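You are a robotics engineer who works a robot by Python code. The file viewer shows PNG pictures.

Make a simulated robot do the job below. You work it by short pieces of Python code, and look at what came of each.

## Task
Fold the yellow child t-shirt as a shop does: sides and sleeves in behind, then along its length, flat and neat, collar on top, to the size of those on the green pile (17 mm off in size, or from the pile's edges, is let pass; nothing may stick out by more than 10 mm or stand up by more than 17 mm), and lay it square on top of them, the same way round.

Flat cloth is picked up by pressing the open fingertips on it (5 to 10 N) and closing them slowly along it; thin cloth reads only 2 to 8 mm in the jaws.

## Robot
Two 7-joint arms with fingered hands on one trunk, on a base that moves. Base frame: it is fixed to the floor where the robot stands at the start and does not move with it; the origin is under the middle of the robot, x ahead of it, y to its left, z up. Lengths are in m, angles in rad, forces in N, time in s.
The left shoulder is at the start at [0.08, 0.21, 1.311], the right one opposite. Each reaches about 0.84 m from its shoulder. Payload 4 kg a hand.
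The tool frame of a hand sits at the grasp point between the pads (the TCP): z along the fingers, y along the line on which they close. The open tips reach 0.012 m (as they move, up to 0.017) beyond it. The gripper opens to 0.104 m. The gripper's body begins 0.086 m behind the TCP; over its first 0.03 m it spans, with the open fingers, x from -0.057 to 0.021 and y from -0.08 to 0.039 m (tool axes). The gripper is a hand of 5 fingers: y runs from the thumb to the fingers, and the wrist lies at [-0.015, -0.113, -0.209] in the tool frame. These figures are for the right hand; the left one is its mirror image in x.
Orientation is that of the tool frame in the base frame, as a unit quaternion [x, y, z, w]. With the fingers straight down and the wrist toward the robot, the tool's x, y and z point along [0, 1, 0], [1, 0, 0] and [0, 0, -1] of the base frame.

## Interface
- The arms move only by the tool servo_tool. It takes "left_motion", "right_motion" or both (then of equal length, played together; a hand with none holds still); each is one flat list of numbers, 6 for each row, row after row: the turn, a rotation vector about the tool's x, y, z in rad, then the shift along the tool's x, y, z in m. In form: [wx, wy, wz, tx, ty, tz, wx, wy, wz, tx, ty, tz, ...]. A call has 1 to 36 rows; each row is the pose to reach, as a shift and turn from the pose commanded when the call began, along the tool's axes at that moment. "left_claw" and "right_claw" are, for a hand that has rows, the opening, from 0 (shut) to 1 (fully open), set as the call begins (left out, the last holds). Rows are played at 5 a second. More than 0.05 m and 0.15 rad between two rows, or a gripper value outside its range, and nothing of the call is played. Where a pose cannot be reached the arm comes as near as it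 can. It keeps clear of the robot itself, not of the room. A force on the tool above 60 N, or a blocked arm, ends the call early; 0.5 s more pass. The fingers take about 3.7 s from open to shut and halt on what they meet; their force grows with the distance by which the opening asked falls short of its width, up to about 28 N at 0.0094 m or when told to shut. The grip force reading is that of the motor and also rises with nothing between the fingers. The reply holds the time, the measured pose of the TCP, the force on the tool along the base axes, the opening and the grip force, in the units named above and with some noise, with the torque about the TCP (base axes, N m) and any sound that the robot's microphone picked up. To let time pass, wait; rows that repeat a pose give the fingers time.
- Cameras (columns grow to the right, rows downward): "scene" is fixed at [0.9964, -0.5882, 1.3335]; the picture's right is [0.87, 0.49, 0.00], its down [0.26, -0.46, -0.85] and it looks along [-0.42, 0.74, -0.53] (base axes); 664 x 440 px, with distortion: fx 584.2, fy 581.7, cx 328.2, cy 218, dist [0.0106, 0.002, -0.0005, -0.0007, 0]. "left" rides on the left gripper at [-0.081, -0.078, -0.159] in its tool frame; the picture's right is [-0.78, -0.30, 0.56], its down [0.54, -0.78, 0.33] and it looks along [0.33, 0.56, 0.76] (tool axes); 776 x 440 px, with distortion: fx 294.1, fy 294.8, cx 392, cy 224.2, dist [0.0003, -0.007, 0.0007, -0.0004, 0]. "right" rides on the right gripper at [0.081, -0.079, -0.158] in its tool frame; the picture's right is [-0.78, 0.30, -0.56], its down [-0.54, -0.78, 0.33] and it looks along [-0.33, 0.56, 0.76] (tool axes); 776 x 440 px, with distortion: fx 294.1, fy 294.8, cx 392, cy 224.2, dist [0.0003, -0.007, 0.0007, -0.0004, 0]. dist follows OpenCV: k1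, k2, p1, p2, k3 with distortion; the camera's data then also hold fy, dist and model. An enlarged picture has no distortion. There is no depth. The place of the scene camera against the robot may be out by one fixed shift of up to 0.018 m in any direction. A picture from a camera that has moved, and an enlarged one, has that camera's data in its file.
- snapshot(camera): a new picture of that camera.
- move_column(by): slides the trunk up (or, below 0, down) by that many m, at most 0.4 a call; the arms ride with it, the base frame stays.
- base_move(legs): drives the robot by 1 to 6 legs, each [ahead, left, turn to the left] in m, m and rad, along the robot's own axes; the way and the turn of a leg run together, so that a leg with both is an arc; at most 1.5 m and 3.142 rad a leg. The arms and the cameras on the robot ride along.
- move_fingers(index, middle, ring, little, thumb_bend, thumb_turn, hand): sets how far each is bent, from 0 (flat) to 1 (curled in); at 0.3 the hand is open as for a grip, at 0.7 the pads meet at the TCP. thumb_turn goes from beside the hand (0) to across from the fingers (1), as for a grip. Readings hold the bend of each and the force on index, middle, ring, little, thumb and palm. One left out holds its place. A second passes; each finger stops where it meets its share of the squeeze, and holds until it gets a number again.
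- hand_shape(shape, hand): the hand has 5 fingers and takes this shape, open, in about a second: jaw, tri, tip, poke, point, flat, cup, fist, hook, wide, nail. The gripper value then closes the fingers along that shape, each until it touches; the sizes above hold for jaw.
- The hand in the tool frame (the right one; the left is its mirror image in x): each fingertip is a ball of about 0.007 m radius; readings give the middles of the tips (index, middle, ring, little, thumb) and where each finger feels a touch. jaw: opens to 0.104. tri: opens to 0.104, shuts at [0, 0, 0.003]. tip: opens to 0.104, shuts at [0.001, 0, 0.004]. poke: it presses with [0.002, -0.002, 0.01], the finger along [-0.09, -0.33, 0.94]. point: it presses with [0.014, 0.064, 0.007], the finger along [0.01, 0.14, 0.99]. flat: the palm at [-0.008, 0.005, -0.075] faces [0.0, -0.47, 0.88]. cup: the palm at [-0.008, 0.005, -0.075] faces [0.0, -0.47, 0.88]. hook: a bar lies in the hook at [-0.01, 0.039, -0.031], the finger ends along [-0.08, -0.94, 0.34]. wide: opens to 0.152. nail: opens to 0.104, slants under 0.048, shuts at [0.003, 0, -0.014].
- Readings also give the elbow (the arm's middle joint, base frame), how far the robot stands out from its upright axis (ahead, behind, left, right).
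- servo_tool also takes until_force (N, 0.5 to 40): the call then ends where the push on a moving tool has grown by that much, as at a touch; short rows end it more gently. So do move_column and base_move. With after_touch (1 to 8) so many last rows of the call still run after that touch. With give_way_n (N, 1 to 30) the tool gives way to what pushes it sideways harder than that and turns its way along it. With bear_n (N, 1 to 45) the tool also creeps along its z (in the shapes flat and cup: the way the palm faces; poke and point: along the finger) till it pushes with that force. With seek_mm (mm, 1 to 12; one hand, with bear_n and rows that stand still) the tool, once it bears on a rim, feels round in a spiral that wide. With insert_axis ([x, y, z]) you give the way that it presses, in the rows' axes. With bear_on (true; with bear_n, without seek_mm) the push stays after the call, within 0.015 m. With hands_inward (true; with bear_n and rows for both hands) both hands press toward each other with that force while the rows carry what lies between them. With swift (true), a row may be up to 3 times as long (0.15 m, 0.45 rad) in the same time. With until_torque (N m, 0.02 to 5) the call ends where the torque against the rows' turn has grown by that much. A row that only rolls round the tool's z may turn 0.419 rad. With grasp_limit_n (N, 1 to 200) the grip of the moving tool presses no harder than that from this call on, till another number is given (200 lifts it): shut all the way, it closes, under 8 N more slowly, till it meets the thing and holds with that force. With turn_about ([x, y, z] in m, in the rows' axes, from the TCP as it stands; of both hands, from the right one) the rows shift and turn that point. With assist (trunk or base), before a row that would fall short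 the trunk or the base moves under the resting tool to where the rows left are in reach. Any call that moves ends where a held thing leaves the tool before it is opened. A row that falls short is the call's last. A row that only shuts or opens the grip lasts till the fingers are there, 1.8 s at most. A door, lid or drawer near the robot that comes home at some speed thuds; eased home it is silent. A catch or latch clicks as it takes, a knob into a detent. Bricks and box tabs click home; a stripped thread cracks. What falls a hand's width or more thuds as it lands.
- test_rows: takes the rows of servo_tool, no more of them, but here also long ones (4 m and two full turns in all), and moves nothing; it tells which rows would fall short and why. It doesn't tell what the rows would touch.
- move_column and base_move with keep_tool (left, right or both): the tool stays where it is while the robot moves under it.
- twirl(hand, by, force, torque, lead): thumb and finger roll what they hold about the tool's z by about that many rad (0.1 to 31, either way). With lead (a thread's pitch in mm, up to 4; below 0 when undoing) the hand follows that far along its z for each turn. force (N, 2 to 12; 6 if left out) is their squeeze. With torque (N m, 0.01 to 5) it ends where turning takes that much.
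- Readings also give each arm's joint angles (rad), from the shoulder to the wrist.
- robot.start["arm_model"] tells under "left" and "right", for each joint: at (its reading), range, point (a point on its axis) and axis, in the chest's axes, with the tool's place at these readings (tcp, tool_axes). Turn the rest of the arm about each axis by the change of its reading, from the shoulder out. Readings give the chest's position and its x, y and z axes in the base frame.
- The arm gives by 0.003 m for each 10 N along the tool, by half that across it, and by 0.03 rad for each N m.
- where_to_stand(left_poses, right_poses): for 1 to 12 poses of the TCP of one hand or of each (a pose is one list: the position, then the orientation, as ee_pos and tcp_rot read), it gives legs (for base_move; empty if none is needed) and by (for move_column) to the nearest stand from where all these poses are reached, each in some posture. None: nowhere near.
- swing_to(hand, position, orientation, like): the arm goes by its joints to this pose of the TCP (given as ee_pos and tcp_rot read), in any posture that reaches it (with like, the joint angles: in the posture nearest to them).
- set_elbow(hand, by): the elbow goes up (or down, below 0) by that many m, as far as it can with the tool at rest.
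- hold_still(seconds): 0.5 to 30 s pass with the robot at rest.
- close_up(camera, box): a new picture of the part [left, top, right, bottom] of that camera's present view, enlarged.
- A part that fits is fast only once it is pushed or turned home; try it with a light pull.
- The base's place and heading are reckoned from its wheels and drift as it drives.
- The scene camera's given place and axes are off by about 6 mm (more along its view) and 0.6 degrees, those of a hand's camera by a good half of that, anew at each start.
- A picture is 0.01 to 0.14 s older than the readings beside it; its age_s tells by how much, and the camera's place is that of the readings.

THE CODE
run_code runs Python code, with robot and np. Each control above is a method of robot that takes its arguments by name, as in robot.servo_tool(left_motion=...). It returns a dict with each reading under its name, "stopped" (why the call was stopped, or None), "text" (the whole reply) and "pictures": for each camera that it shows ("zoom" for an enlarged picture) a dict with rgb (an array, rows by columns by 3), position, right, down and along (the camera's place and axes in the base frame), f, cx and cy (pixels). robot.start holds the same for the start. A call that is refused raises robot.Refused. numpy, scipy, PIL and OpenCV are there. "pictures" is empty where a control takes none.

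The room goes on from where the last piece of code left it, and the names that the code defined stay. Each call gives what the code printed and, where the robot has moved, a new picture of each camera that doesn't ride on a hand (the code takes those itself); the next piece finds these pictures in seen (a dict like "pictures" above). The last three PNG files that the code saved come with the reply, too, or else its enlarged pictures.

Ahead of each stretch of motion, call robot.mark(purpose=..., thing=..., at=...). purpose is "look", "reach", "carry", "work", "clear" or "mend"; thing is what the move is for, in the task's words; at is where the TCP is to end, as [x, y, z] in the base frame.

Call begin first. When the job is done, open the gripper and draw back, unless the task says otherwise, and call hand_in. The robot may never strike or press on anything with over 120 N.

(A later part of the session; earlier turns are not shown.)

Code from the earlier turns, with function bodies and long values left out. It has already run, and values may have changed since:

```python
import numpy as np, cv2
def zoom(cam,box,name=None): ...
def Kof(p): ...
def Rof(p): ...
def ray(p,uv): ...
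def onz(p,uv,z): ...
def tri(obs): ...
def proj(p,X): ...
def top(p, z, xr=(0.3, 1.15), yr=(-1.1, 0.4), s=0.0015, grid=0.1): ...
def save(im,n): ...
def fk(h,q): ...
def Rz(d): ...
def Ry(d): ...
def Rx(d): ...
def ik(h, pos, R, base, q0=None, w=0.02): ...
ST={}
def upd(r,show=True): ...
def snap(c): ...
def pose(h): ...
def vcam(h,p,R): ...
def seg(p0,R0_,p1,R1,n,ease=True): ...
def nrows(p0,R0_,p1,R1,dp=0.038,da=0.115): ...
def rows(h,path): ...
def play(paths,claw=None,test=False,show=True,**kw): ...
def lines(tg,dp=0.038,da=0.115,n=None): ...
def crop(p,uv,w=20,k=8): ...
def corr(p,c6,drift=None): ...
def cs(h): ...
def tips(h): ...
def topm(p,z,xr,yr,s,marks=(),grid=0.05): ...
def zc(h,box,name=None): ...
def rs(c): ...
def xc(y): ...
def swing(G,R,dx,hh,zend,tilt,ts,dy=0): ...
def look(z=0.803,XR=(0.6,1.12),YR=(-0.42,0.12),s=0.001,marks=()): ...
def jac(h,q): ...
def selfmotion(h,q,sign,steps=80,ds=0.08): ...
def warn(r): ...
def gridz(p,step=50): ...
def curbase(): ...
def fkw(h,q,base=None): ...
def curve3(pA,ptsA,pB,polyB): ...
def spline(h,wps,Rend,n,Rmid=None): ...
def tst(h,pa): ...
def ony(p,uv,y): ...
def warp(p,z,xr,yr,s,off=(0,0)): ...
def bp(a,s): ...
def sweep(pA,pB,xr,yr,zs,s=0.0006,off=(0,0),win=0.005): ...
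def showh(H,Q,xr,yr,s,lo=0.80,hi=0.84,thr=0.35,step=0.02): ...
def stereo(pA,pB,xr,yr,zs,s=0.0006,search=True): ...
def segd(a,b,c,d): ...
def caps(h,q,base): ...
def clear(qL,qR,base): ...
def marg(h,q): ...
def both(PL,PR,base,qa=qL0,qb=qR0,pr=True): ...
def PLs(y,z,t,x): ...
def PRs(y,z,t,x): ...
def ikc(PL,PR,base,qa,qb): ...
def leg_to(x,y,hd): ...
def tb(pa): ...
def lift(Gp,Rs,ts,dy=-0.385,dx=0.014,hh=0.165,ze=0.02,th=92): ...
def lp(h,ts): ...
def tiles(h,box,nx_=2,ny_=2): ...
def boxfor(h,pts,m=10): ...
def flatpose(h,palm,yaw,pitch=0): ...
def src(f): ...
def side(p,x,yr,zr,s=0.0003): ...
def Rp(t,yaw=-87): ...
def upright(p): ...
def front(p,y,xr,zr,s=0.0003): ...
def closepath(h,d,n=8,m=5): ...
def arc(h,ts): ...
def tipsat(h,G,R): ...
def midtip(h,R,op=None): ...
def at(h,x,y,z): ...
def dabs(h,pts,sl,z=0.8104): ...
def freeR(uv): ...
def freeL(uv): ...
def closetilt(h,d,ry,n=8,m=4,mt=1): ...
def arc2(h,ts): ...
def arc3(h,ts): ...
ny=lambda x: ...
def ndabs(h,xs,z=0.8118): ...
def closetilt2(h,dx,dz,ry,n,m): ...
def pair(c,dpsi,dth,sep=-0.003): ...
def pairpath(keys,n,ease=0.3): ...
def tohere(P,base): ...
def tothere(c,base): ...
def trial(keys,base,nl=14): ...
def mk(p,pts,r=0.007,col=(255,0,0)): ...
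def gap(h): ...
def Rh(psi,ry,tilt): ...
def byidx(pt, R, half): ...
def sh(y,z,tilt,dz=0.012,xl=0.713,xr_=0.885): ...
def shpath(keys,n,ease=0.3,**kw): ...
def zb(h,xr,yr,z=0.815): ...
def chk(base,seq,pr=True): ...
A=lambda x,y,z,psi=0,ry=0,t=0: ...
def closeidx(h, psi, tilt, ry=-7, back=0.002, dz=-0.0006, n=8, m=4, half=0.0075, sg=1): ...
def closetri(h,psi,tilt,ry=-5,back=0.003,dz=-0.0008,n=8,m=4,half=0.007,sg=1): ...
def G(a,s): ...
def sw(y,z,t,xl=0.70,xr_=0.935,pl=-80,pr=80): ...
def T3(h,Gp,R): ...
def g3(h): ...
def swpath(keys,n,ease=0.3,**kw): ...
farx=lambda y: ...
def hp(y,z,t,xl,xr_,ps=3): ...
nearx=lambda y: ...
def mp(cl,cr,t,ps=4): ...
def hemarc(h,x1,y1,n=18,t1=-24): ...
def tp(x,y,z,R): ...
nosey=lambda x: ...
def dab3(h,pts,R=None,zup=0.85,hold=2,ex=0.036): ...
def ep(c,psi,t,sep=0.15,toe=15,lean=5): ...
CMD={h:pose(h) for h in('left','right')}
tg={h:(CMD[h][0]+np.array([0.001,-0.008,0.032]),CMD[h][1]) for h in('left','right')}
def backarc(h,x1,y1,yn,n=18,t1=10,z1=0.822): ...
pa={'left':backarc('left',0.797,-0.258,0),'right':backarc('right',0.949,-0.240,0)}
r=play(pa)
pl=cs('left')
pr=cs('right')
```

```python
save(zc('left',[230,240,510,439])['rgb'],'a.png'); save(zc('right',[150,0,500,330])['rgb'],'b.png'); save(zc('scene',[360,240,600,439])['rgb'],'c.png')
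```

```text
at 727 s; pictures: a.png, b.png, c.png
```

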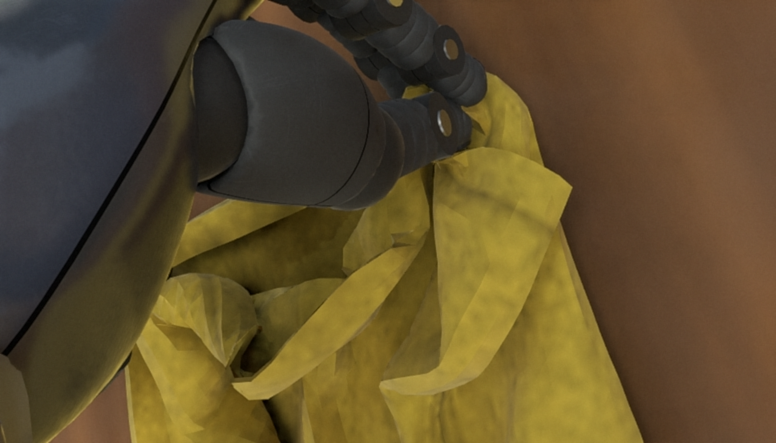

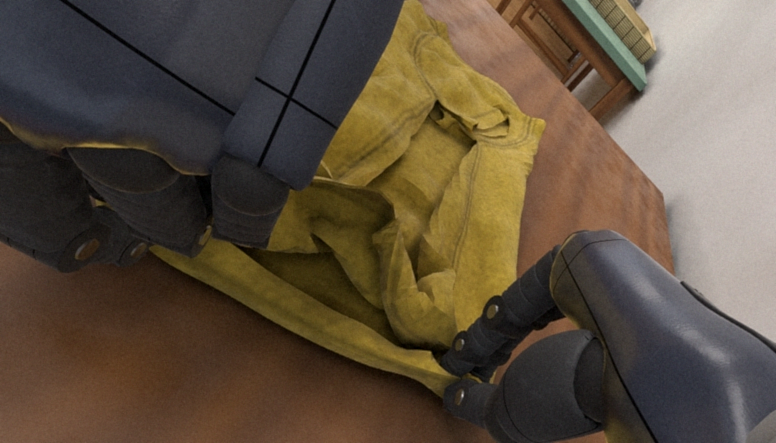

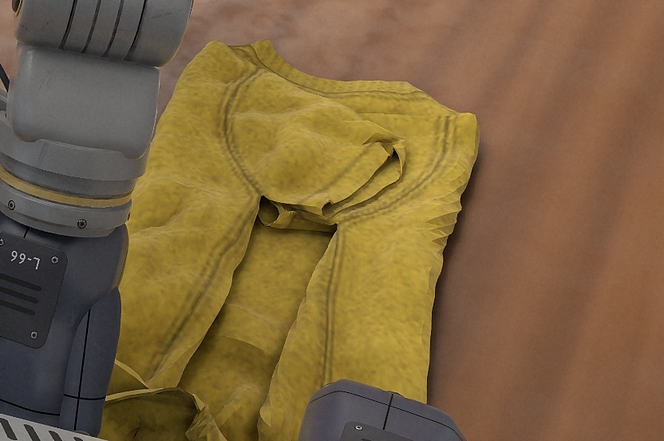

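```python
robot.mark(purpose='clear',thing='hem of the yellow t-shirt',at=[0.775,-0.17,0.95])
pa={}
for h,end in(('left',(np.array([0.775,-0.16,0.95]),Rh(-45,0,0))),('right',(np.array([0.975,-0.25,0.93]),Rh(88,0,0)))):
    p,R=CMD[h]
    s=[(p+np.array([0,-0.005,-0.002]),R),(p+np.array([0,-0.011,-0.003]),R),(p+np.array([0,-0.014,-0.002]),R),(p+np.array([0,-0.018,0.015]),R),(p+np.array([0,-0.018,0.045]),R)]
    s+=seg(*s[-1],*end,8); pa[h]=s
print(tb(pa))
r=play(pa,claw={'left':0.22,'right':0.22}); warn(r)
pl=cs('left'); pr=cs('right'); save(pl['rgb'],'a.png'); save(pr['rgb'],'b.png')
```

```text
every row is in reach
left fingertips at the last pose, as now bent (base frame): [[0.769, -0.164, 0.947], [0.785, -0.155, 0.945], [0.79, -0.139, 1.015], [0.798, -0.13, 1.021], [0.77, -0.152, 0.946]]
right fingertips at the last pose, as now bent (base frame): [[0.965, -0.25, 0.927], [0.981, -0.247, 0.925], [0.998, -0.256, 0.996], [1.01, -0.257, 1.001], [0.974, -0.261, 0.926]]
t 730.2 stopped: None
  left [0.7752, -0.1586, 0.9506] F [-1.1, -1.9, 1.3] open 0.0242 grip 0.2 elbow [0.644, 0.184, 1.005] ff [0.1, 0.0, 0.1, 0.0, 0.0, 0.0]
  right [0.9742, -0.2496, 0.9305] F [-0.5, 1.6, -0.3] open 0.0226 grip 0.2 elbow [0.736, -0.535, 1.173] ff [0.0, 0.0, 0.1, 0.0, 0.0, 0.0]
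   left off target [0.0002 0.0014 0.0006] 0.004
   right off target [-0.0008  0.0004  0.0005] 0.009
[]
at 730 s; pictures: scene, a.png, b.png
```

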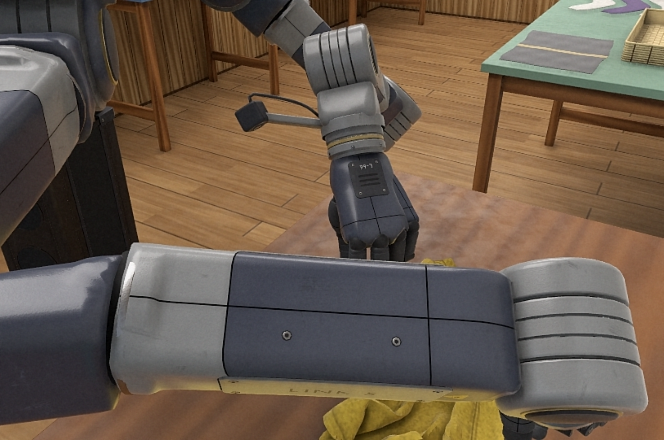

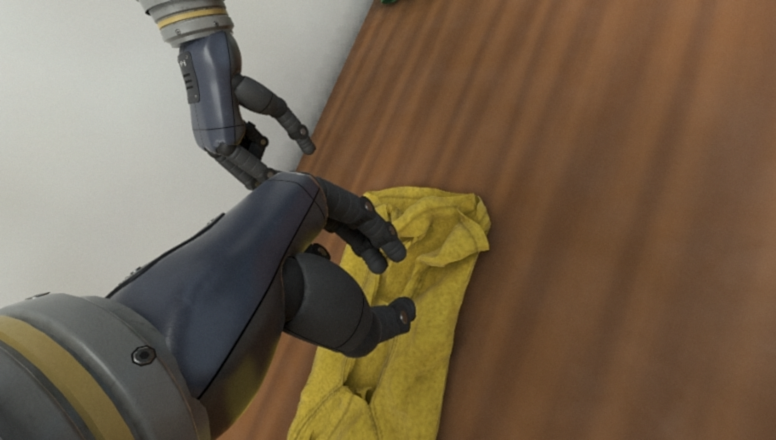

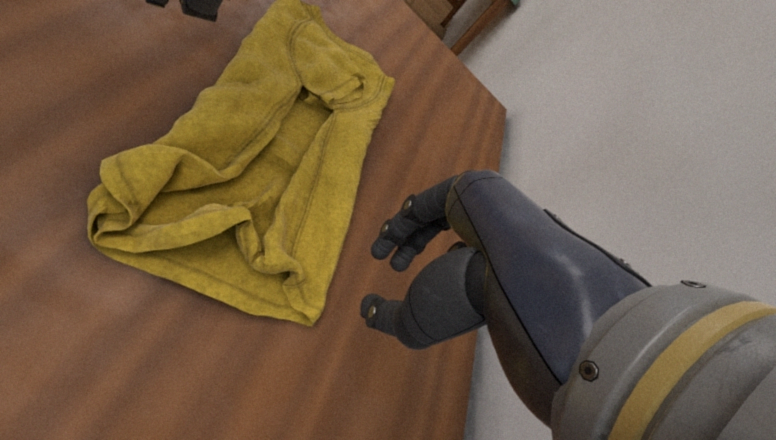

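```python
ZR=zc('right',[70,120,360,340]); save(ZR['rgb'],'a.png')
ZL=zc('left',[340,165,520,310]); save(ZL['rgb'],'b.png')
ZR2=zc('right',[60,0,420,340])
save(top(ZR2,0.815,(0.72,1.0),(-0.32,0.16),0.0005,0.05),'c.png')
```

```text
at 730 s; pictures: a.png, b.png, c.png
```

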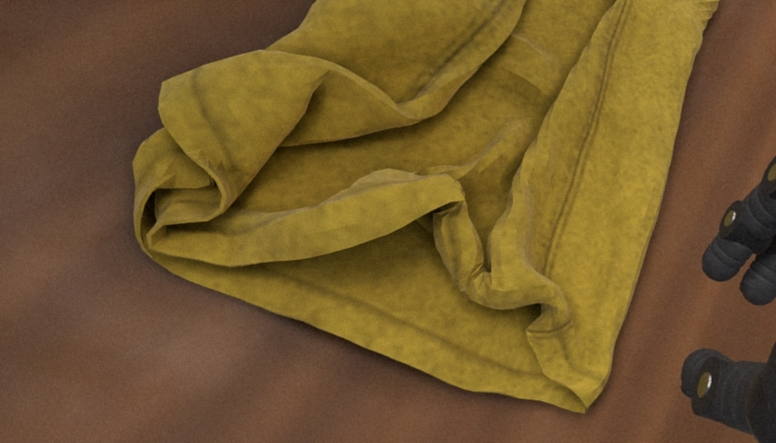

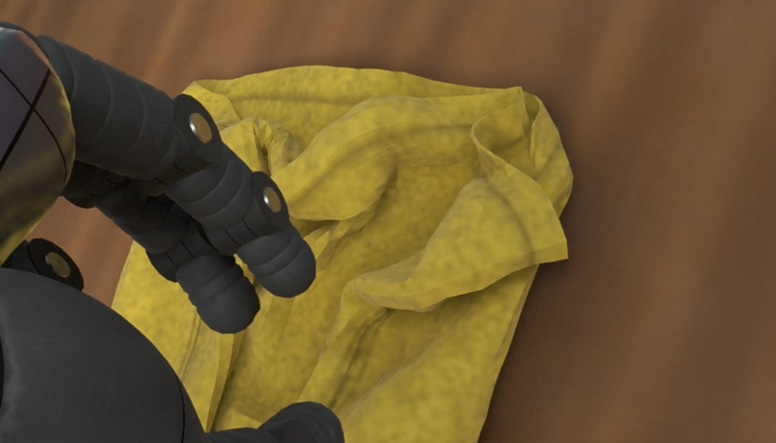

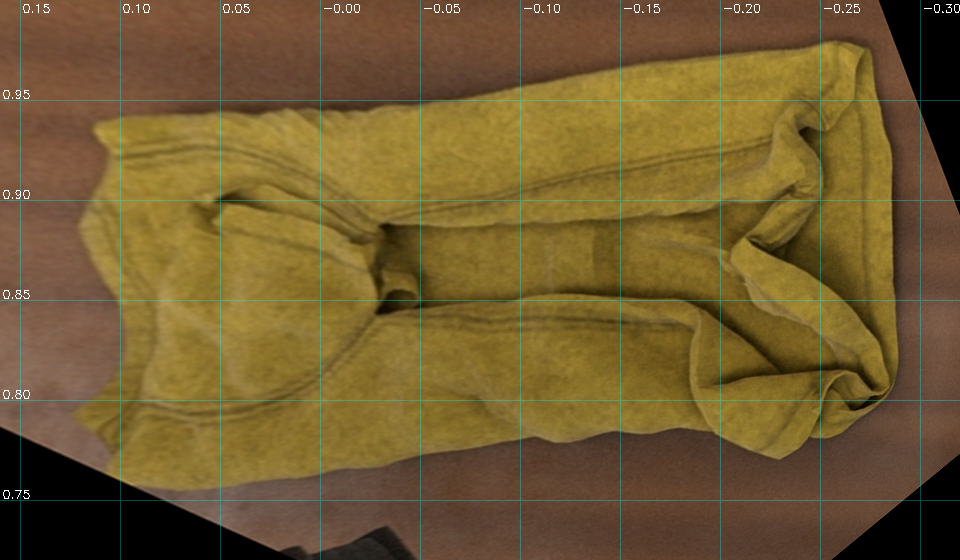

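```python
for n,a,b in(('near corner',(162,83),(568,260)),('fold start',(400,108),(345,290)),('near loop',(145,245),(522,88)),('far corner',(585,412),(195,80)),('apex',(462,183),(280,205)),('kink',(545,290),(255,120)),('inner loop',(222,205),(475,125))):
    print(n,tri([(ZR,a),(ZL,b)]))
print(ZR['position'],ZL['position'])
```

```text
near corner (array([ 0.7682, -0.2233,  0.8045]), [0.0033, 0.0033])
fold start (array([ 0.8395, -0.1885,  0.8207]), [0.0026, 0.0026])
near loop (array([ 0.804 , -0.2815,  0.8079]), [0.0017, 0.0017])
far corner (array([ 0.9827, -0.2692,  0.7965]), [0.0015, 0.0015])
apex (array([ 0.8779, -0.2109,  0.8288]), [0.0005, 0.0005])
kink (array([ 0.9269, -0.2409,  0.8168]), [0.0099, 0.0099])
inner loop (array([ 0.814 , -0.2605,  0.816 ]), [0.0005, 0.0005])
[ 0.8906 -0.3293  1.0916] [ 0.6572 -0.1622  1.1068]
at 730 s; pictures: none, as the robot has not moved
```

```python
RaR=Rh(98,-2,0); GR=np.array([0.876,-0.213,0.8235])
robot.mark(purpose='mend',thing='hem of the yellow t-shirt',at=[0.876,-0.213,0.8235])
pa=lines({'left':(np.array([0.725,-0.19,0.915]),Rh(-8,2,0)),'right':(GR+np.array([0,0,0.04]),RaR)})
print(tb(pa))
r=play(pa,claw={'left':0.28,'right':0.30}); warn(r)
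pl=cs('left'); pr=cs('right')
ZR3=zb('right',(0.78,0.98),(-0.30,-0.15)); ZL3=zb('left',(0.75,0.95),(-0.30,-0.15))
save(mk(ZR3,T3('right',GR,RaR)),'a.png'); save(mk(ZL3,T3('right',GR,RaR)),'b.png'); print(T3('right',GR,RaR))
```

```text
every row is in reach
left fingertips at the last pose, as now bent (base frame): [[0.741, -0.202, 0.91], [0.743, -0.185, 0.91], [0.723, -0.165, 0.97], [0.723, -0.154, 0.977], [0.705, -0.188, 0.913]]
right fingertips at the last pose, as now bent (base frame): [[0.864, -0.196, 0.86], [0.881, -0.193, 0.86], [0.902, -0.219, 0.919], [0.913, -0.219, 0.925], [0.878, -0.232, 0.86]]
t 731.9 stopped: None
  left [0.7245, -0.1907, 0.9149] F [0.0, 0.6, 2.6] open 0.0296 grip 0.0 elbow [0.642, 0.104, 0.989] ff [0.1, 0.0, 0.0, 0.1, 0.0, 0.0]
  right [0.8757, -0.2137, 0.8632] F [1.2, 0.3, 2.5] open 0.0293 grip 0.0 elbow [0.706, -0.546, 1.134] ff [0.0, 0.1, 0.1, 0.0, 0.1, 0.1]
   left off target [-0.0005 -0.0007 -0.0001] 0.008
   right off target [-0.0003 -0.0007 -0.0003] 0.003
[]
[[ 0.864  -0.1908  0.8195]
 [ 0.8799 -0.1893  0.8204]
 [ 0.8796 -0.2353  0.8202]]
at 732 s; pictures: scene, a.png, b.png
```

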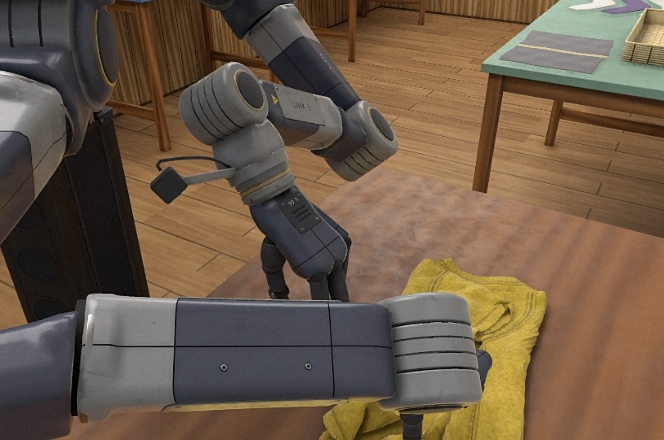

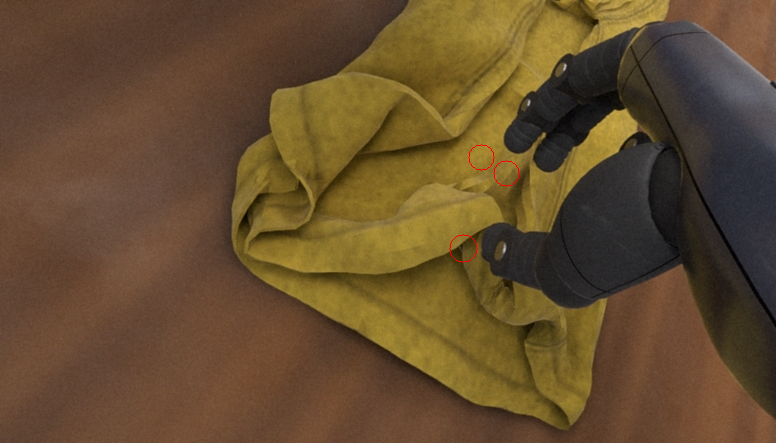

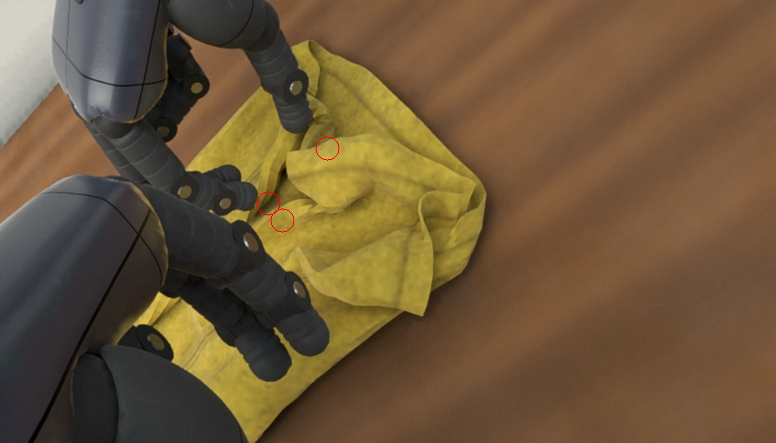

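```python
print('edge',tri([(ZR3,(440,184)),(ZL3,(330,207))]), tri([(ZR3,(440,184)),(ZR,(385,170))]))
print('apex',tri([(ZR3,(500,205)),(ZL3,(288,155))]), tri([(ZR3,(500,205)),(ZR,(462,183))]))
print('corner',tri([(ZR3,(272,91)),(ZL3,(425,315))]), tri([(ZR3,(272,91)),(ZR,(162,83))]),tri([(ZL,(568,260)),(ZL3,(425,315))]))
H,Q,C=stereo(ZR,ZR3,(0.75,0.92),(-0.30,-0.15),np.arange(0.798,0.85,0.001),s=0.0003)
save(np.hstack([showh(H,Q,(0.75,0.92),(-0.30,-0.15),0.0003,step=0.01),top(ZR3,0.825,(0.75,0.92),(-0.30,-0.15),0.0003,0.02)]),'a.png')
```

```text
edge (array([ 0.8541, -0.2148,  0.813 ]), [0.0012, 0.0012]) (array([ 0.8508, -0.2232,  0.8311]), [0.0009, 0.0009])
apex (array([ 0.8767, -0.2182,  0.8415]), [0.0009, 0.0009]) (array([ 0.8781, -0.216 ,  0.839 ]), [0.0, 0.0])
corner (array([ 0.769 , -0.2231,  0.8064]), [0.0012, 0.0012]) (array([ 0.7706, -0.2288,  0.815 ]), [0.001, 0.001]) (array([ 0.7715, -0.2212,  0.8018]), [0.0004, 0.0004])
offset 0.001 [0.088 0.099 0.11  0.128 0.179 0.278 0.298 0.228 0.16  0.124 0.107] dv 0.34048079429105327
at 732 s; pictures: a.png
```

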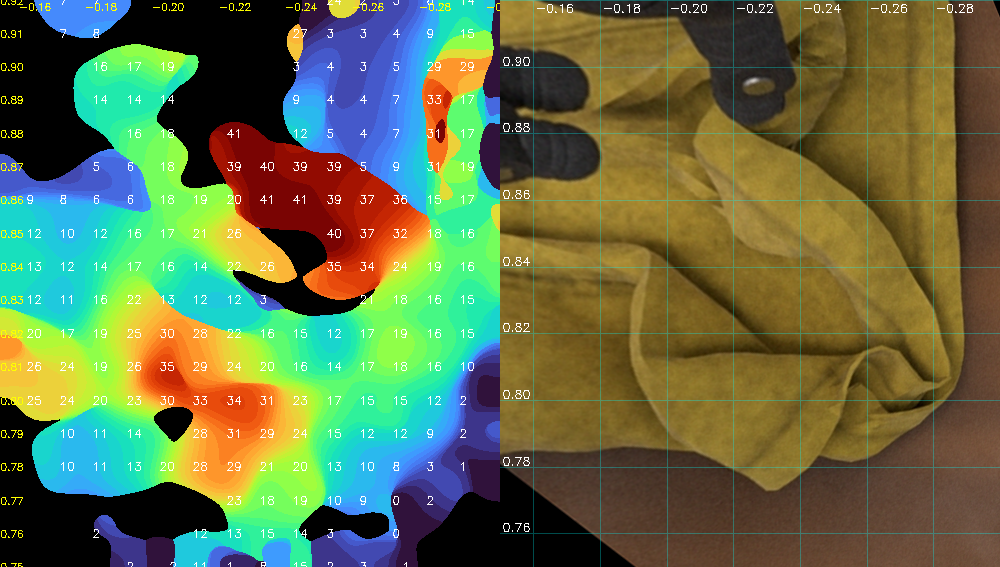

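```python
Z4=zb('right',(0.89,0.99),(-0.29,-0.20)); save(Z4['rgb'],'b.png')
xr,yr=(0.87,1.0),(-0.30,-0.15)
H,Q,C=stereo(ZR,ZR3,xr,yr,np.arange(0.798,0.85,0.001),s=0.0003)
save(np.hstack([showh(H,Q,xr,yr,0.0003,step=0.01),top(ZR,0.818,xr,yr,0.0003,0.02)]),'a.png')
print('seam',tri([(ZR3,(545,346)),(ZR,(548,333))]))
Z5=zb('left',(0.89,0.99),(-0.29,-0.20)); save(Z5['rgb'],'c.png')
```

```text
offset 0.001 [0.05  0.05  0.053 0.059 0.091 0.19  0.214 0.132 0.084 0.068 0.059] dv 0.4701778613135192
seam (array([ 0.9451, -0.2478,  0.8114]), [0.0006, 0.0006])
at 732 s; pictures: b.png, a.png, c.png
```

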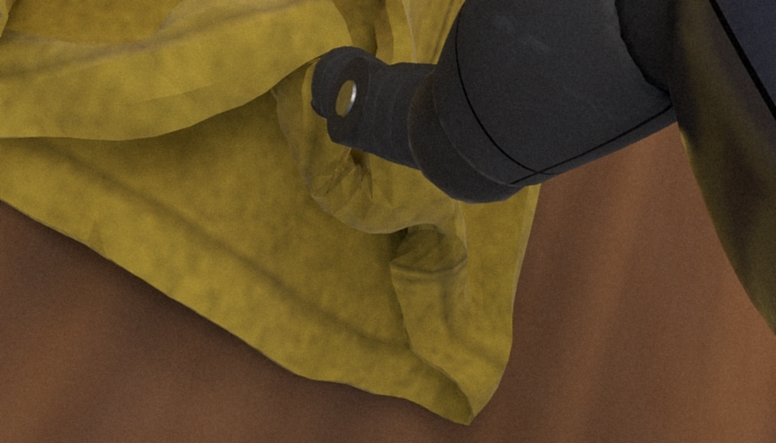

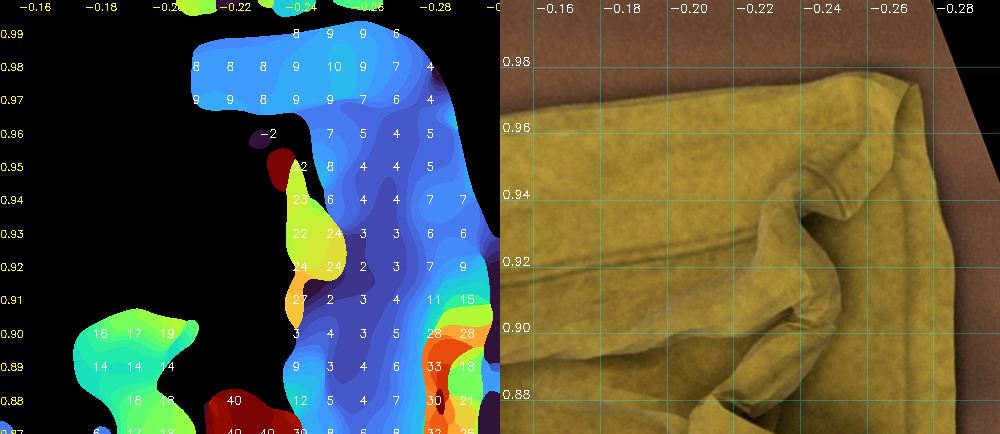

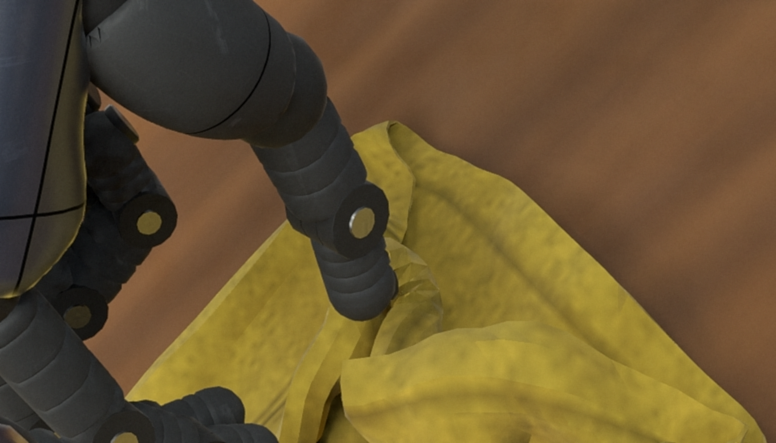

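```python
RaR=Rh(95,-4,0); GR=np.array([0.927,-0.242,0.8215])
RaL=Rh(0,-10,0); GL=np.array([0.777,-0.226,0.8255])
print(T3('right',GR,RaR),T3('left',GL,RaL))
robot.mark(purpose='mend',thing='hem corners of the yellow t-shirt',at=[0.927,-0.242,0.8215])
pa={'left':spline('left',[GL+np.array([-0.012,0.006,0.045]),GL+np.array([0,0,0.018])],RaL,7),'right':spline('right',[GR+np.array([-0.012,0.006,0.038]),GR+np.array([0,0,0.018])],RaR,7)}
print(tb(pa))
r=play(pa); warn(r)
Z4=zb('right',(0.88,0.99),(-0.29,-0.20)); Z5=zb('left',(0.74,0.84),(-0.29,-0.17)); Z6=zb('right',(0.73,0.84),(-0.29,-0.17))
save(mk(Z4,T3('right',GR,RaR)),'a.png'); save(mk(Z5,T3('left',GL,RaL)),'b.png'); save(mk(Z6,T3('left',GL,RaL)),'c.png')
```

```text
[[ 0.9162 -0.2191  0.8184]
 [ 0.9322 -0.2184  0.8192]
 [ 0.9295 -0.2643  0.8174]] [[ 0.7983 -0.2348  0.8255]
 [ 0.7986 -0.2179  0.8252]
 [ 0.7565 -0.2267  0.8189]]
every row is in reach
left fingertips at the last pose, as now bent (base frame): [[0.798, -0.235, 0.843], [0.798, -0.218, 0.843], [0.761, -0.201, 0.896], [0.757, -0.19, 0.903], [0.756, -0.226, 0.837]]
right fingertips at the last pose, as now bent (base frame): [[0.916, -0.22, 0.837], [0.933, -0.218, 0.837], [0.953, -0.251, 0.895], [0.964, -0.251, 0.901], [0.929, -0.265, 0.835]]
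t 733.8 stopped: None
  left [0.7768, -0.2262, 0.8436] F [-0.9, 0.1, 3.3] open 0.0296 grip 0.0 elbow [0.629, 0.086, 0.979] ff [0.0, 0.1, 0.1, 0.0, 0.1, 0.0]
  right [0.9273, -0.2421, 0.8398] F [-0.4, 0.7, 1.8] open 0.0293 grip 0.1 elbow [0.712, -0.536, 1.114] ff [0.1, 0.0, 0.0, 0.0, 0.1, 0.1]
   left off target [-0.0002 -0.0002  0.0001] 0.004
   right off target [ 0.0003 -0.0001  0.0003] 0.002
[]
at 734 s; pictures: scene, a.png, b.png, c.png
```

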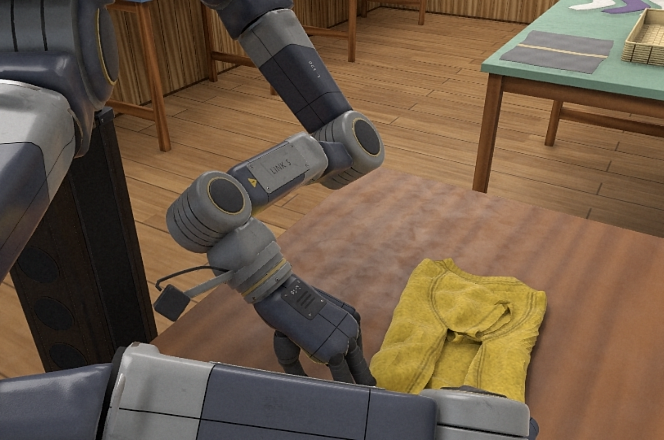

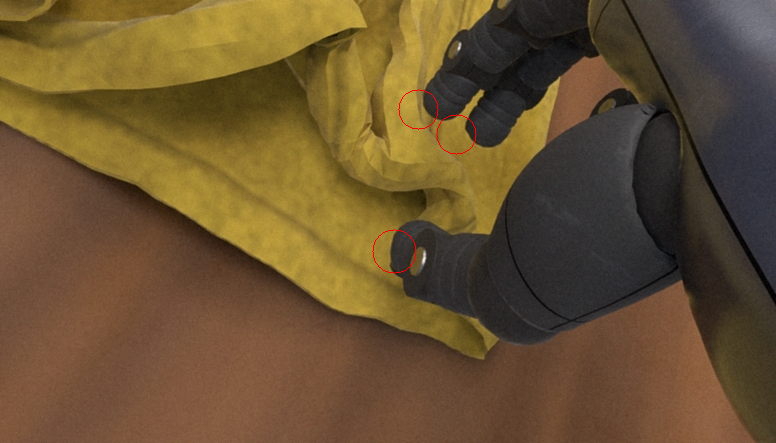

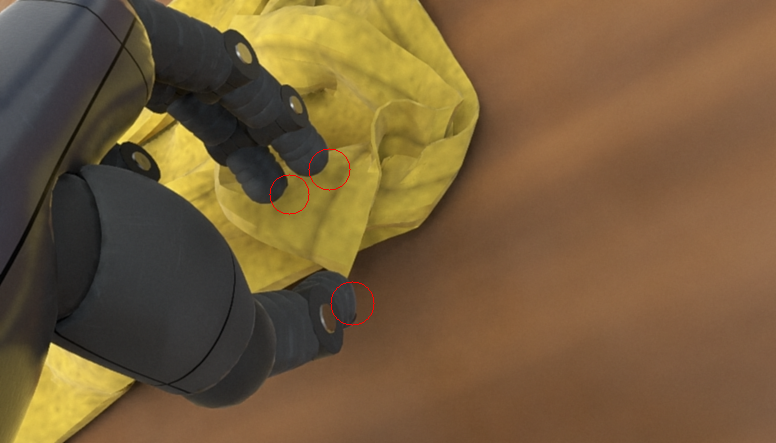

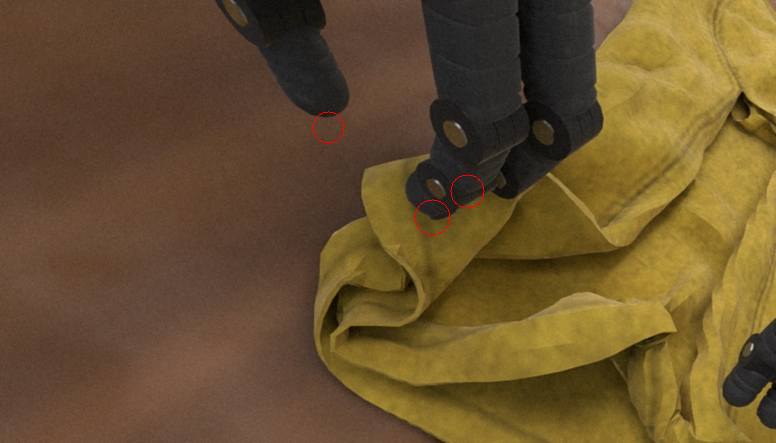

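```python
GL=np.array([0.777,-0.223,0.8225]); GR=np.array([0.929,-0.242,0.8205])
pa=lines({'left':(GL,RaL),'right':(GR,RaR)},n=3)
r=play(pa,show=False)
pl_=seg(*CMD['left'],GL+np.array([0.003,0,0.001]),Rh(0,-3,0),5); pr_=seg(*CMD['right'],GR+np.array([0,0.004,0.001]),Rh(95,-2,0),5)
r=play({'left':pl_+[pl_[-1]]*3,'right':pr_+[pr_[-1]]*3},claw={'left':0,'right':0},grasp_limit_n=12); warn(r)
print(g3('left'),g3('right'))
Z4=zb('right',(0.88,0.99),(-0.29,-0.20)); Z5=zb('left',(0.74,0.84),(-0.29,-0.17)); Z6=zb('right',(0.73,0.84),(-0.29,-0.17))
save(Z4['rgb'],'a.png'); save(Z5['rgb'],'b.png'); save(Z6['rgb'],'c.png')
```

```text
t 736.9 stopped: None
  left [0.7796, -0.2234, 0.8239] F [-2.7, -0.3, 0.5] open 0.0 grip 11.7 elbow [0.63, 0.087, 0.979] ff [0.1, 0.0, 0.0, 0.0, 0.0, 0.1]
  right [0.9289, -0.2381, 0.8212] F [0.4, -0.1, 1.2] open 0.0 grip 11.9 elbow [0.719, -0.528, 1.107] ff [0.1, 0.0, 0.0, 0.0, 0.0, 0.0]
   left off target [-0.0004 -0.0004  0.0004] 0.006
   right off target [-0.0001 -0.0001 -0.0003] 0.005
[]
[0.0098 0.0095 0.0044] [0.0177 0.0176 0.0147]
at 741 s; pictures: scene, a.png, b.png, c.png
```

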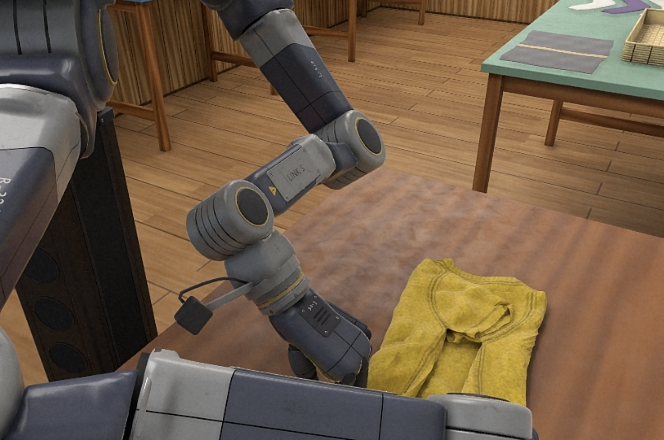

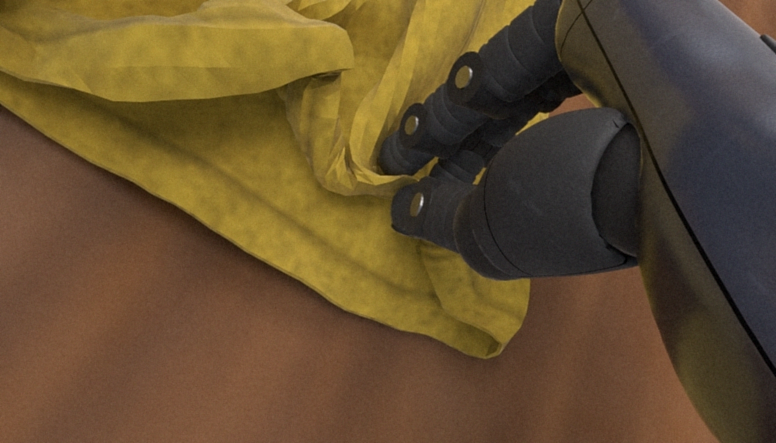

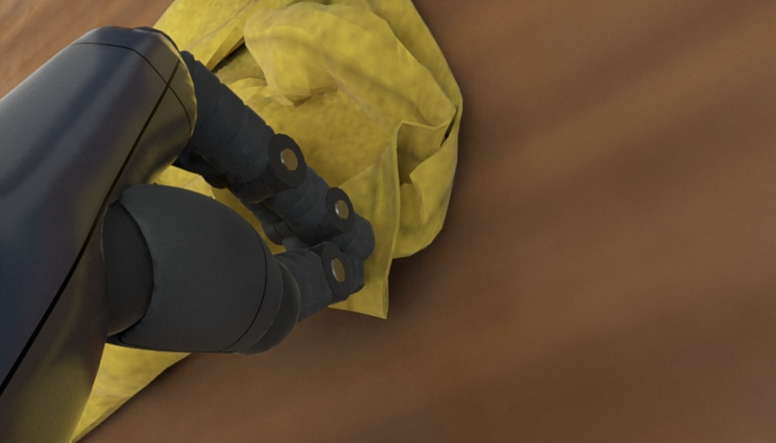

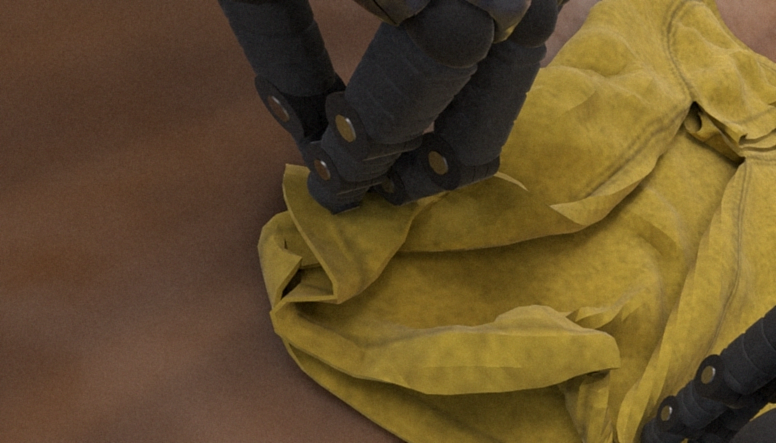

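```python
print(tri([(Z5,(387,318)),(Z6,(286,165))]), tri([(Z5,(400,123)),(Z6,(338,303))]))
print(tips('left')[[0,1,4]])
print(onz(Z5,(387,318),0.806),onz(Z5,(387,318),0.815),onz(Z5,(325,307),0.81))
```

```text
(array([ 0.7565, -0.2268,  0.8004]), [0.0001, 0.0001]) (array([ 0.8062, -0.2631,  0.8167]), [0.0013, 0.0013])
[[ 0.7789 -0.2324  0.8208]
 [ 0.7798 -0.2154  0.8187]
 [ 0.775  -0.2234  0.8202]]
[ 0.7545 -0.2294  0.806 ] [ 0.7511 -0.2336  0.815 ] [ 0.7659 -0.2112  0.81  ]
at 741 s; pictures: none, as the robot has not moved
```

```python
RaL=Rh(5,-3,0); GL=np.array([0.7565,-0.227,0.8142])
print(T3('left',GL,RaL))
p,R=CMD['left']
s=seg(p,R,np.array([0.760,-0.226,0.828]),RaL,5)+seg(np.array([0.760,-0.226,0.828]),RaL,GL,RaL,3)
r=play({'left':s},claw={'left':0.27},show=False)
print(tips('left')[[0,1,4]],ST['left_force'])
Z5=zb('left',(0.72,0.82),(-0.28,-0.17)); Z6=zb('right',(0.72,0.83),(-0.29,-0.17))
save(Z5['rgb'],'b.png'); save(Z6['rgb'],'c.png')
```

```text
[[ 0.7565 -0.236   0.8112]
 [ 0.7561 -0.219   0.809 ]
 [ 0.7519 -0.2274  0.8106]]
[[ 0.7796 -0.2337  0.8128]
 [ 0.7784 -0.2161  0.8127]
 [ 0.7357 -0.2279  0.8113]] [-1.1, 0.5, 8.3]
at 747 s; pictures: scene, b.png, c.png
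```

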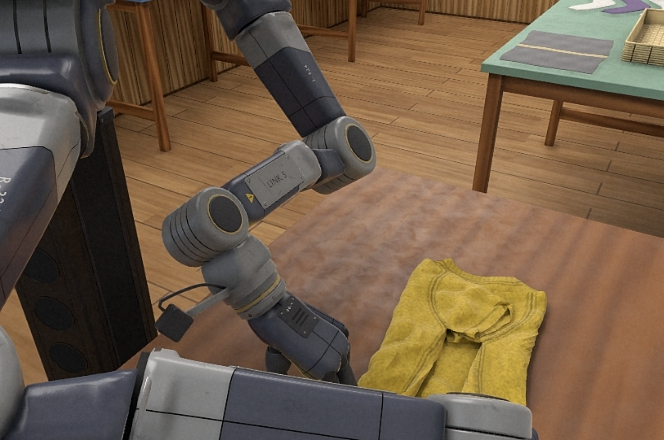

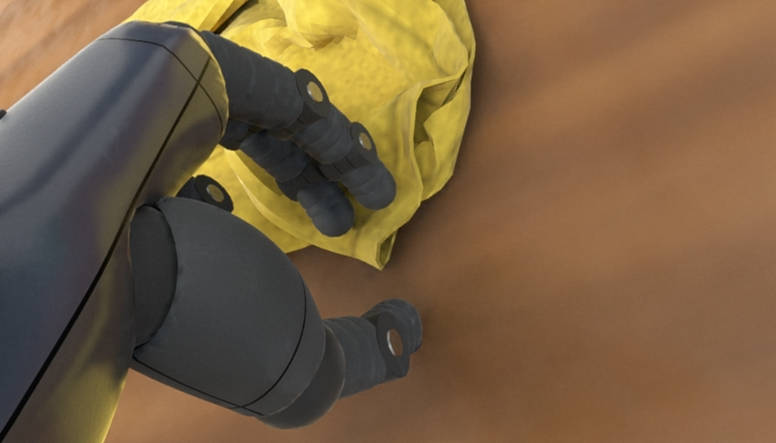

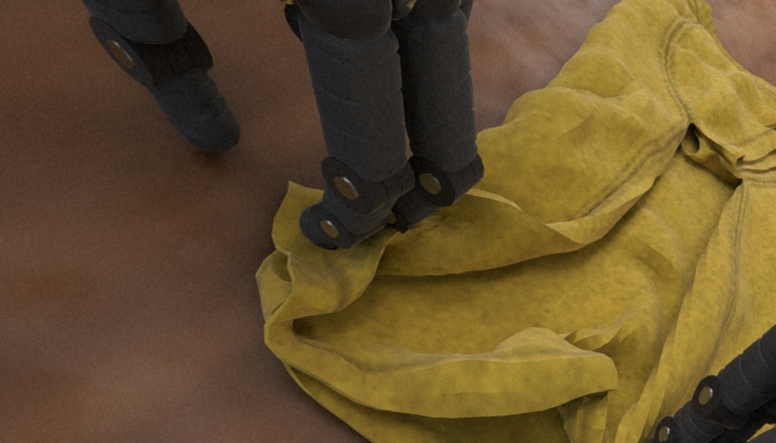

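```python
r=play({'left':closetri('left',5,0,ry=-5,back=0.005,dz=-0.001,n=8,m=5,sg=1)},claw={'left':0},grasp_limit_n=12); warn(r)
print(g3('left'),g3('right'),tips('left')[[0,1,4]])
Z5=zb('left',(0.72,0.82),(-0.28,-0.17)); Z6=zb('right',(0.72,0.83),(-0.29,-0.17))
save(Z5['rgb'],'b.png'); save(Z6['rgb'],'c.png')
```

```text
t 749.3 stopped: None
  left [0.7664, -0.2253, 0.8144] F [-1.2, -0.1, 5.9] open 0.0 grip 12.1 elbow [0.625, 0.077, 0.9761] ff [0.0, 0.0, 0.0, 0.0, 0.0, 0.0]
  right [0.929, -0.2379, 0.8211] F [0.7, -0.3, 1.4] open 0.0 grip 12.3 elbow [0.719, -0.528, 1.107] ff [0.0, 0.0, 0.0, 0.0, 0.0, 0.0]
   left off target [-0.0003  0.0007 -0.0003] 0.006
[]
[0.0089 0.0111 0.0032] [0.0167 0.0162 0.0133] [[ 0.7673 -0.2355  0.811 ]
 [ 0.7668 -0.2165  0.8102]
 [ 0.7638 -0.2272  0.8112]]
at 749 s; pictures: scene, b.png, c.png
```

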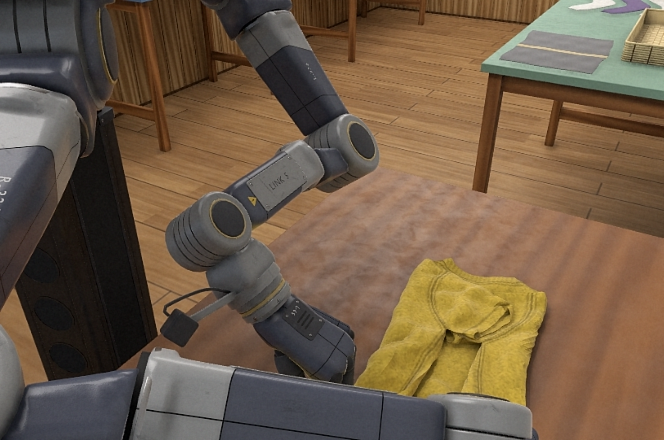

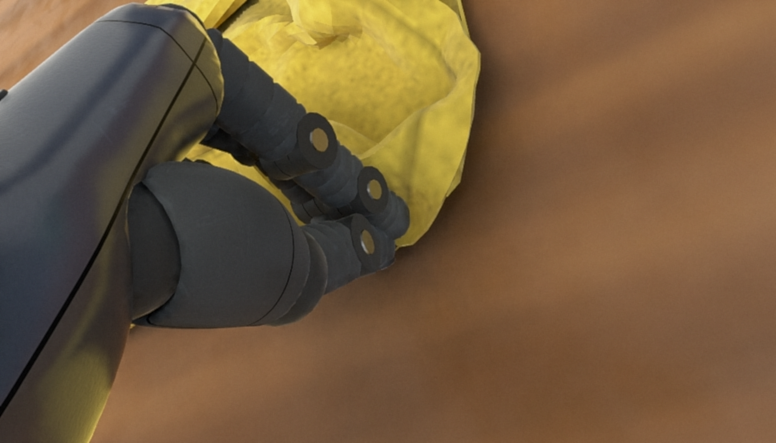

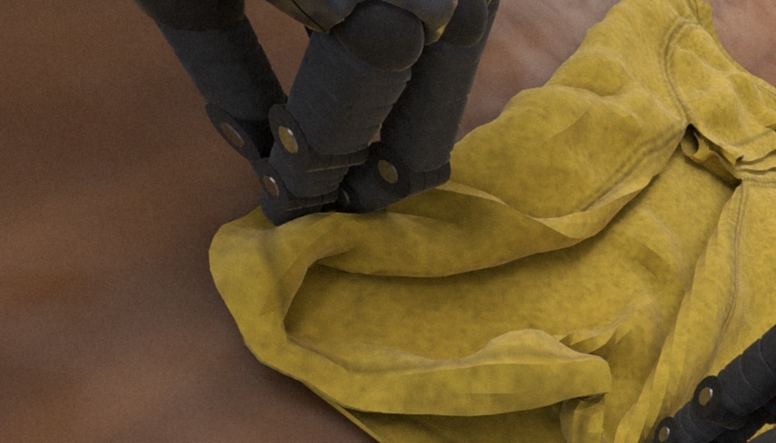

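```python
p,R=CMD['left']
r=play({'left':seg(p,R,p+np.array([-0.004,-0.004,0.032]),R,3)},show=False); print(g3('left'))
Z5=zb('left',(0.72,0.84),(-0.30,-0.16)); Z6=zb('right',(0.72,0.84),(-0.30,-0.16))
save(Z5['rgb'],'b.png'); save(Z6['rgb'],'c.png')
```

```text
[0.0107 0.008  0.0036]
at 753 s; pictures: scene, b.png, c.png
```

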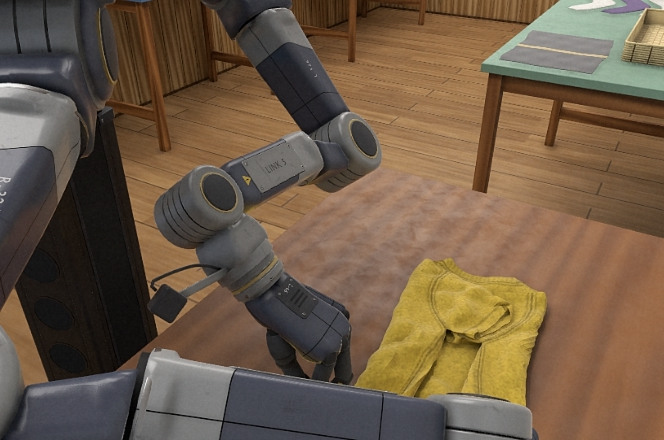

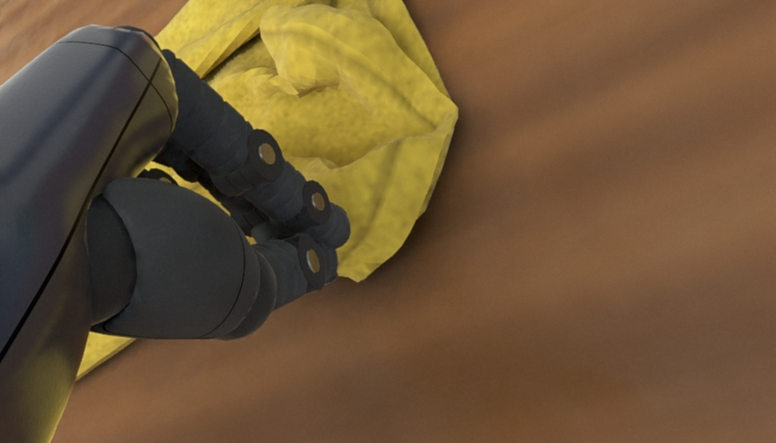

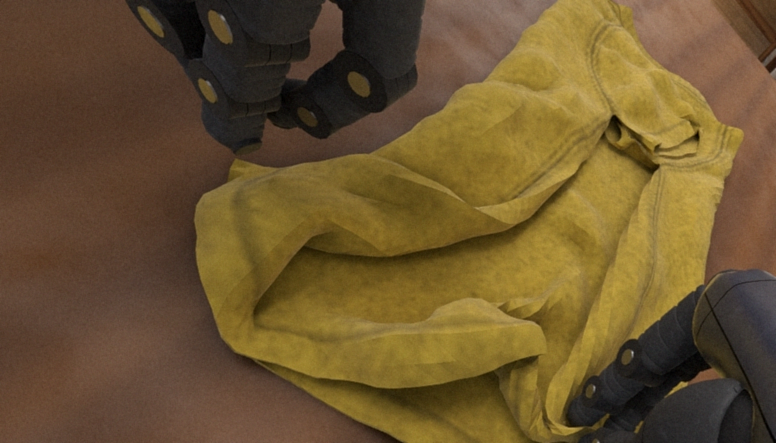

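```python
for n,a,b in(('c1',(200,197),(358,281)),('loop',(240,352),(458,112)),('inner',(310,238),(330,168)),('mid',(200,270),(420,213))):
    print(n,tri([(Z6,a),(Z5,b)]))
print(onz(Z6,(235,160),0.81))
for psi in(-100,-115,-130):
    tg=(np.array([0.775,-0.248,0.82]),Rh(psi,0,0))
    print(psi,tb({'left':seg(*CMD['left'],*tg,20)}).split('\n')[0])
save(top(Z6,0.82,(0.72,0.9),(-0.31,-0.15),0.0003,0.02),'a.png')
```

```text
c1 (array([ 0.7549, -0.239 ,  0.804 ]), [0.0102, 0.0102])
loop (array([ 0.8039, -0.2859,  0.8008]), [0.0005, 0.0005])
inner (array([ 0.7946, -0.2412,  0.82  ]), [0.005, 0.005])
mid (array([ 0.7733, -0.2628,  0.7966]), [0.006, 0.006])
[ 0.7557 -0.2334  0.81  ]
-100 every row is in reach
-115 every row is in reach
-130 every row is in reach
at 754 s; pictures: scene, a.png
```

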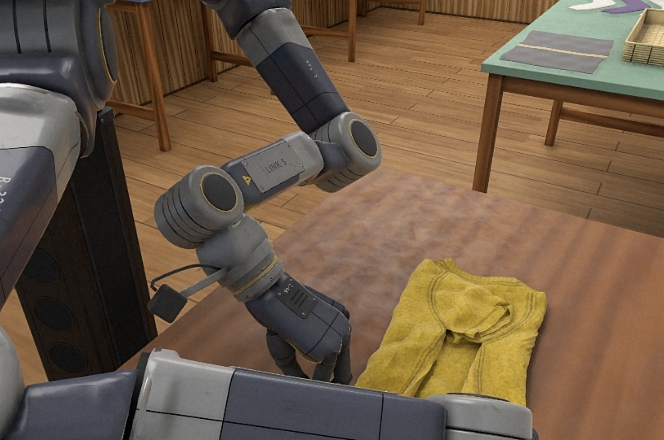

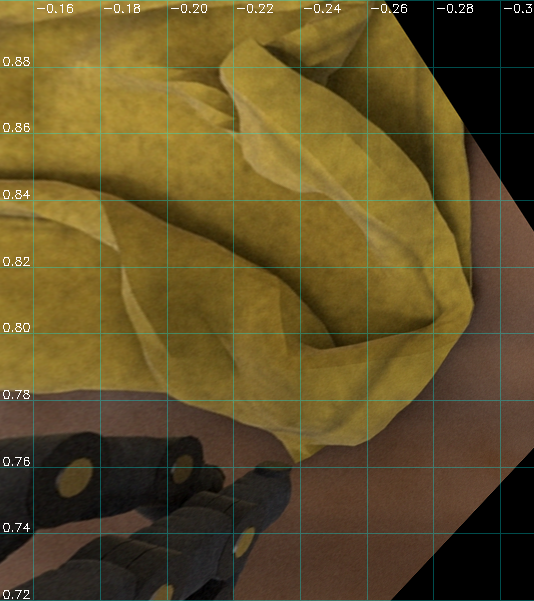

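```python
RaL=Rh(-128,0,0); GL=np.array([0.764,-0.252,0.8145])
pa={'left':spline('left',[[0.755,-0.24,0.872],GL+np.array([0,0,0.04])],RaL,20),
    'right':spline('right',[[0.945,-0.247,0.846],[0.98,-0.257,0.846],[1.008,-0.260,0.826]],Rh(95,0,0),20)}
print(tb(pa))
r=play(pa,claw={'left':0.30}); warn(r); print(g3('right'))
Z5=zb('left',(0.72,0.84),(-0.30,-0.18)); pr=cs('right')
save(mk(Z5,T3('left',GL,RaL)),'b.png'); save(pr['rgb'],'c.png')
```

```text
every row is in reach
left fingertips at the last pose, as now bent (base frame): [[0.756, -0.248, 0.85], [0.77, -0.26, 0.85], [0.787, -0.262, 0.913], [0.798, -0.268, 0.919], [0.768, -0.247, 0.852]]
right fingertips at the last pose, as now bent (base frame): [[0.997, -0.257, 0.821], [1.016, -0.253, 0.821], [1.033, -0.263, 0.892], [1.045, -0.262, 0.897], [1.009, -0.268, 0.822]]
t 758.6 stopped: None
  left [0.7639, -0.2522, 0.8545] F [-0.8, -0.3, 2.8] open 0.0304 grip 0.0 elbow [0.705, 0.097, 1.073] ff [0.0, 0.0, 0.1, 0.1, 0.1, 0.0]
  right [1.0081, -0.2596, 0.8261] F [-0.7, 1.3, -0.3] open 0.0 grip 12.1 elbow [0.765, -0.49, 1.115] ff [0.0, 0.0, 0.0, 0.0, 0.0, 0.1]
   left off target [-0.0001 -0.0002  0.    ] 0.004
   right off target [0.0001 0.0004 0.0001] 0.004
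[]
[0.0167 0.0162 0.0133]
at 759 s; pictures: scene, b.png, c.png
```

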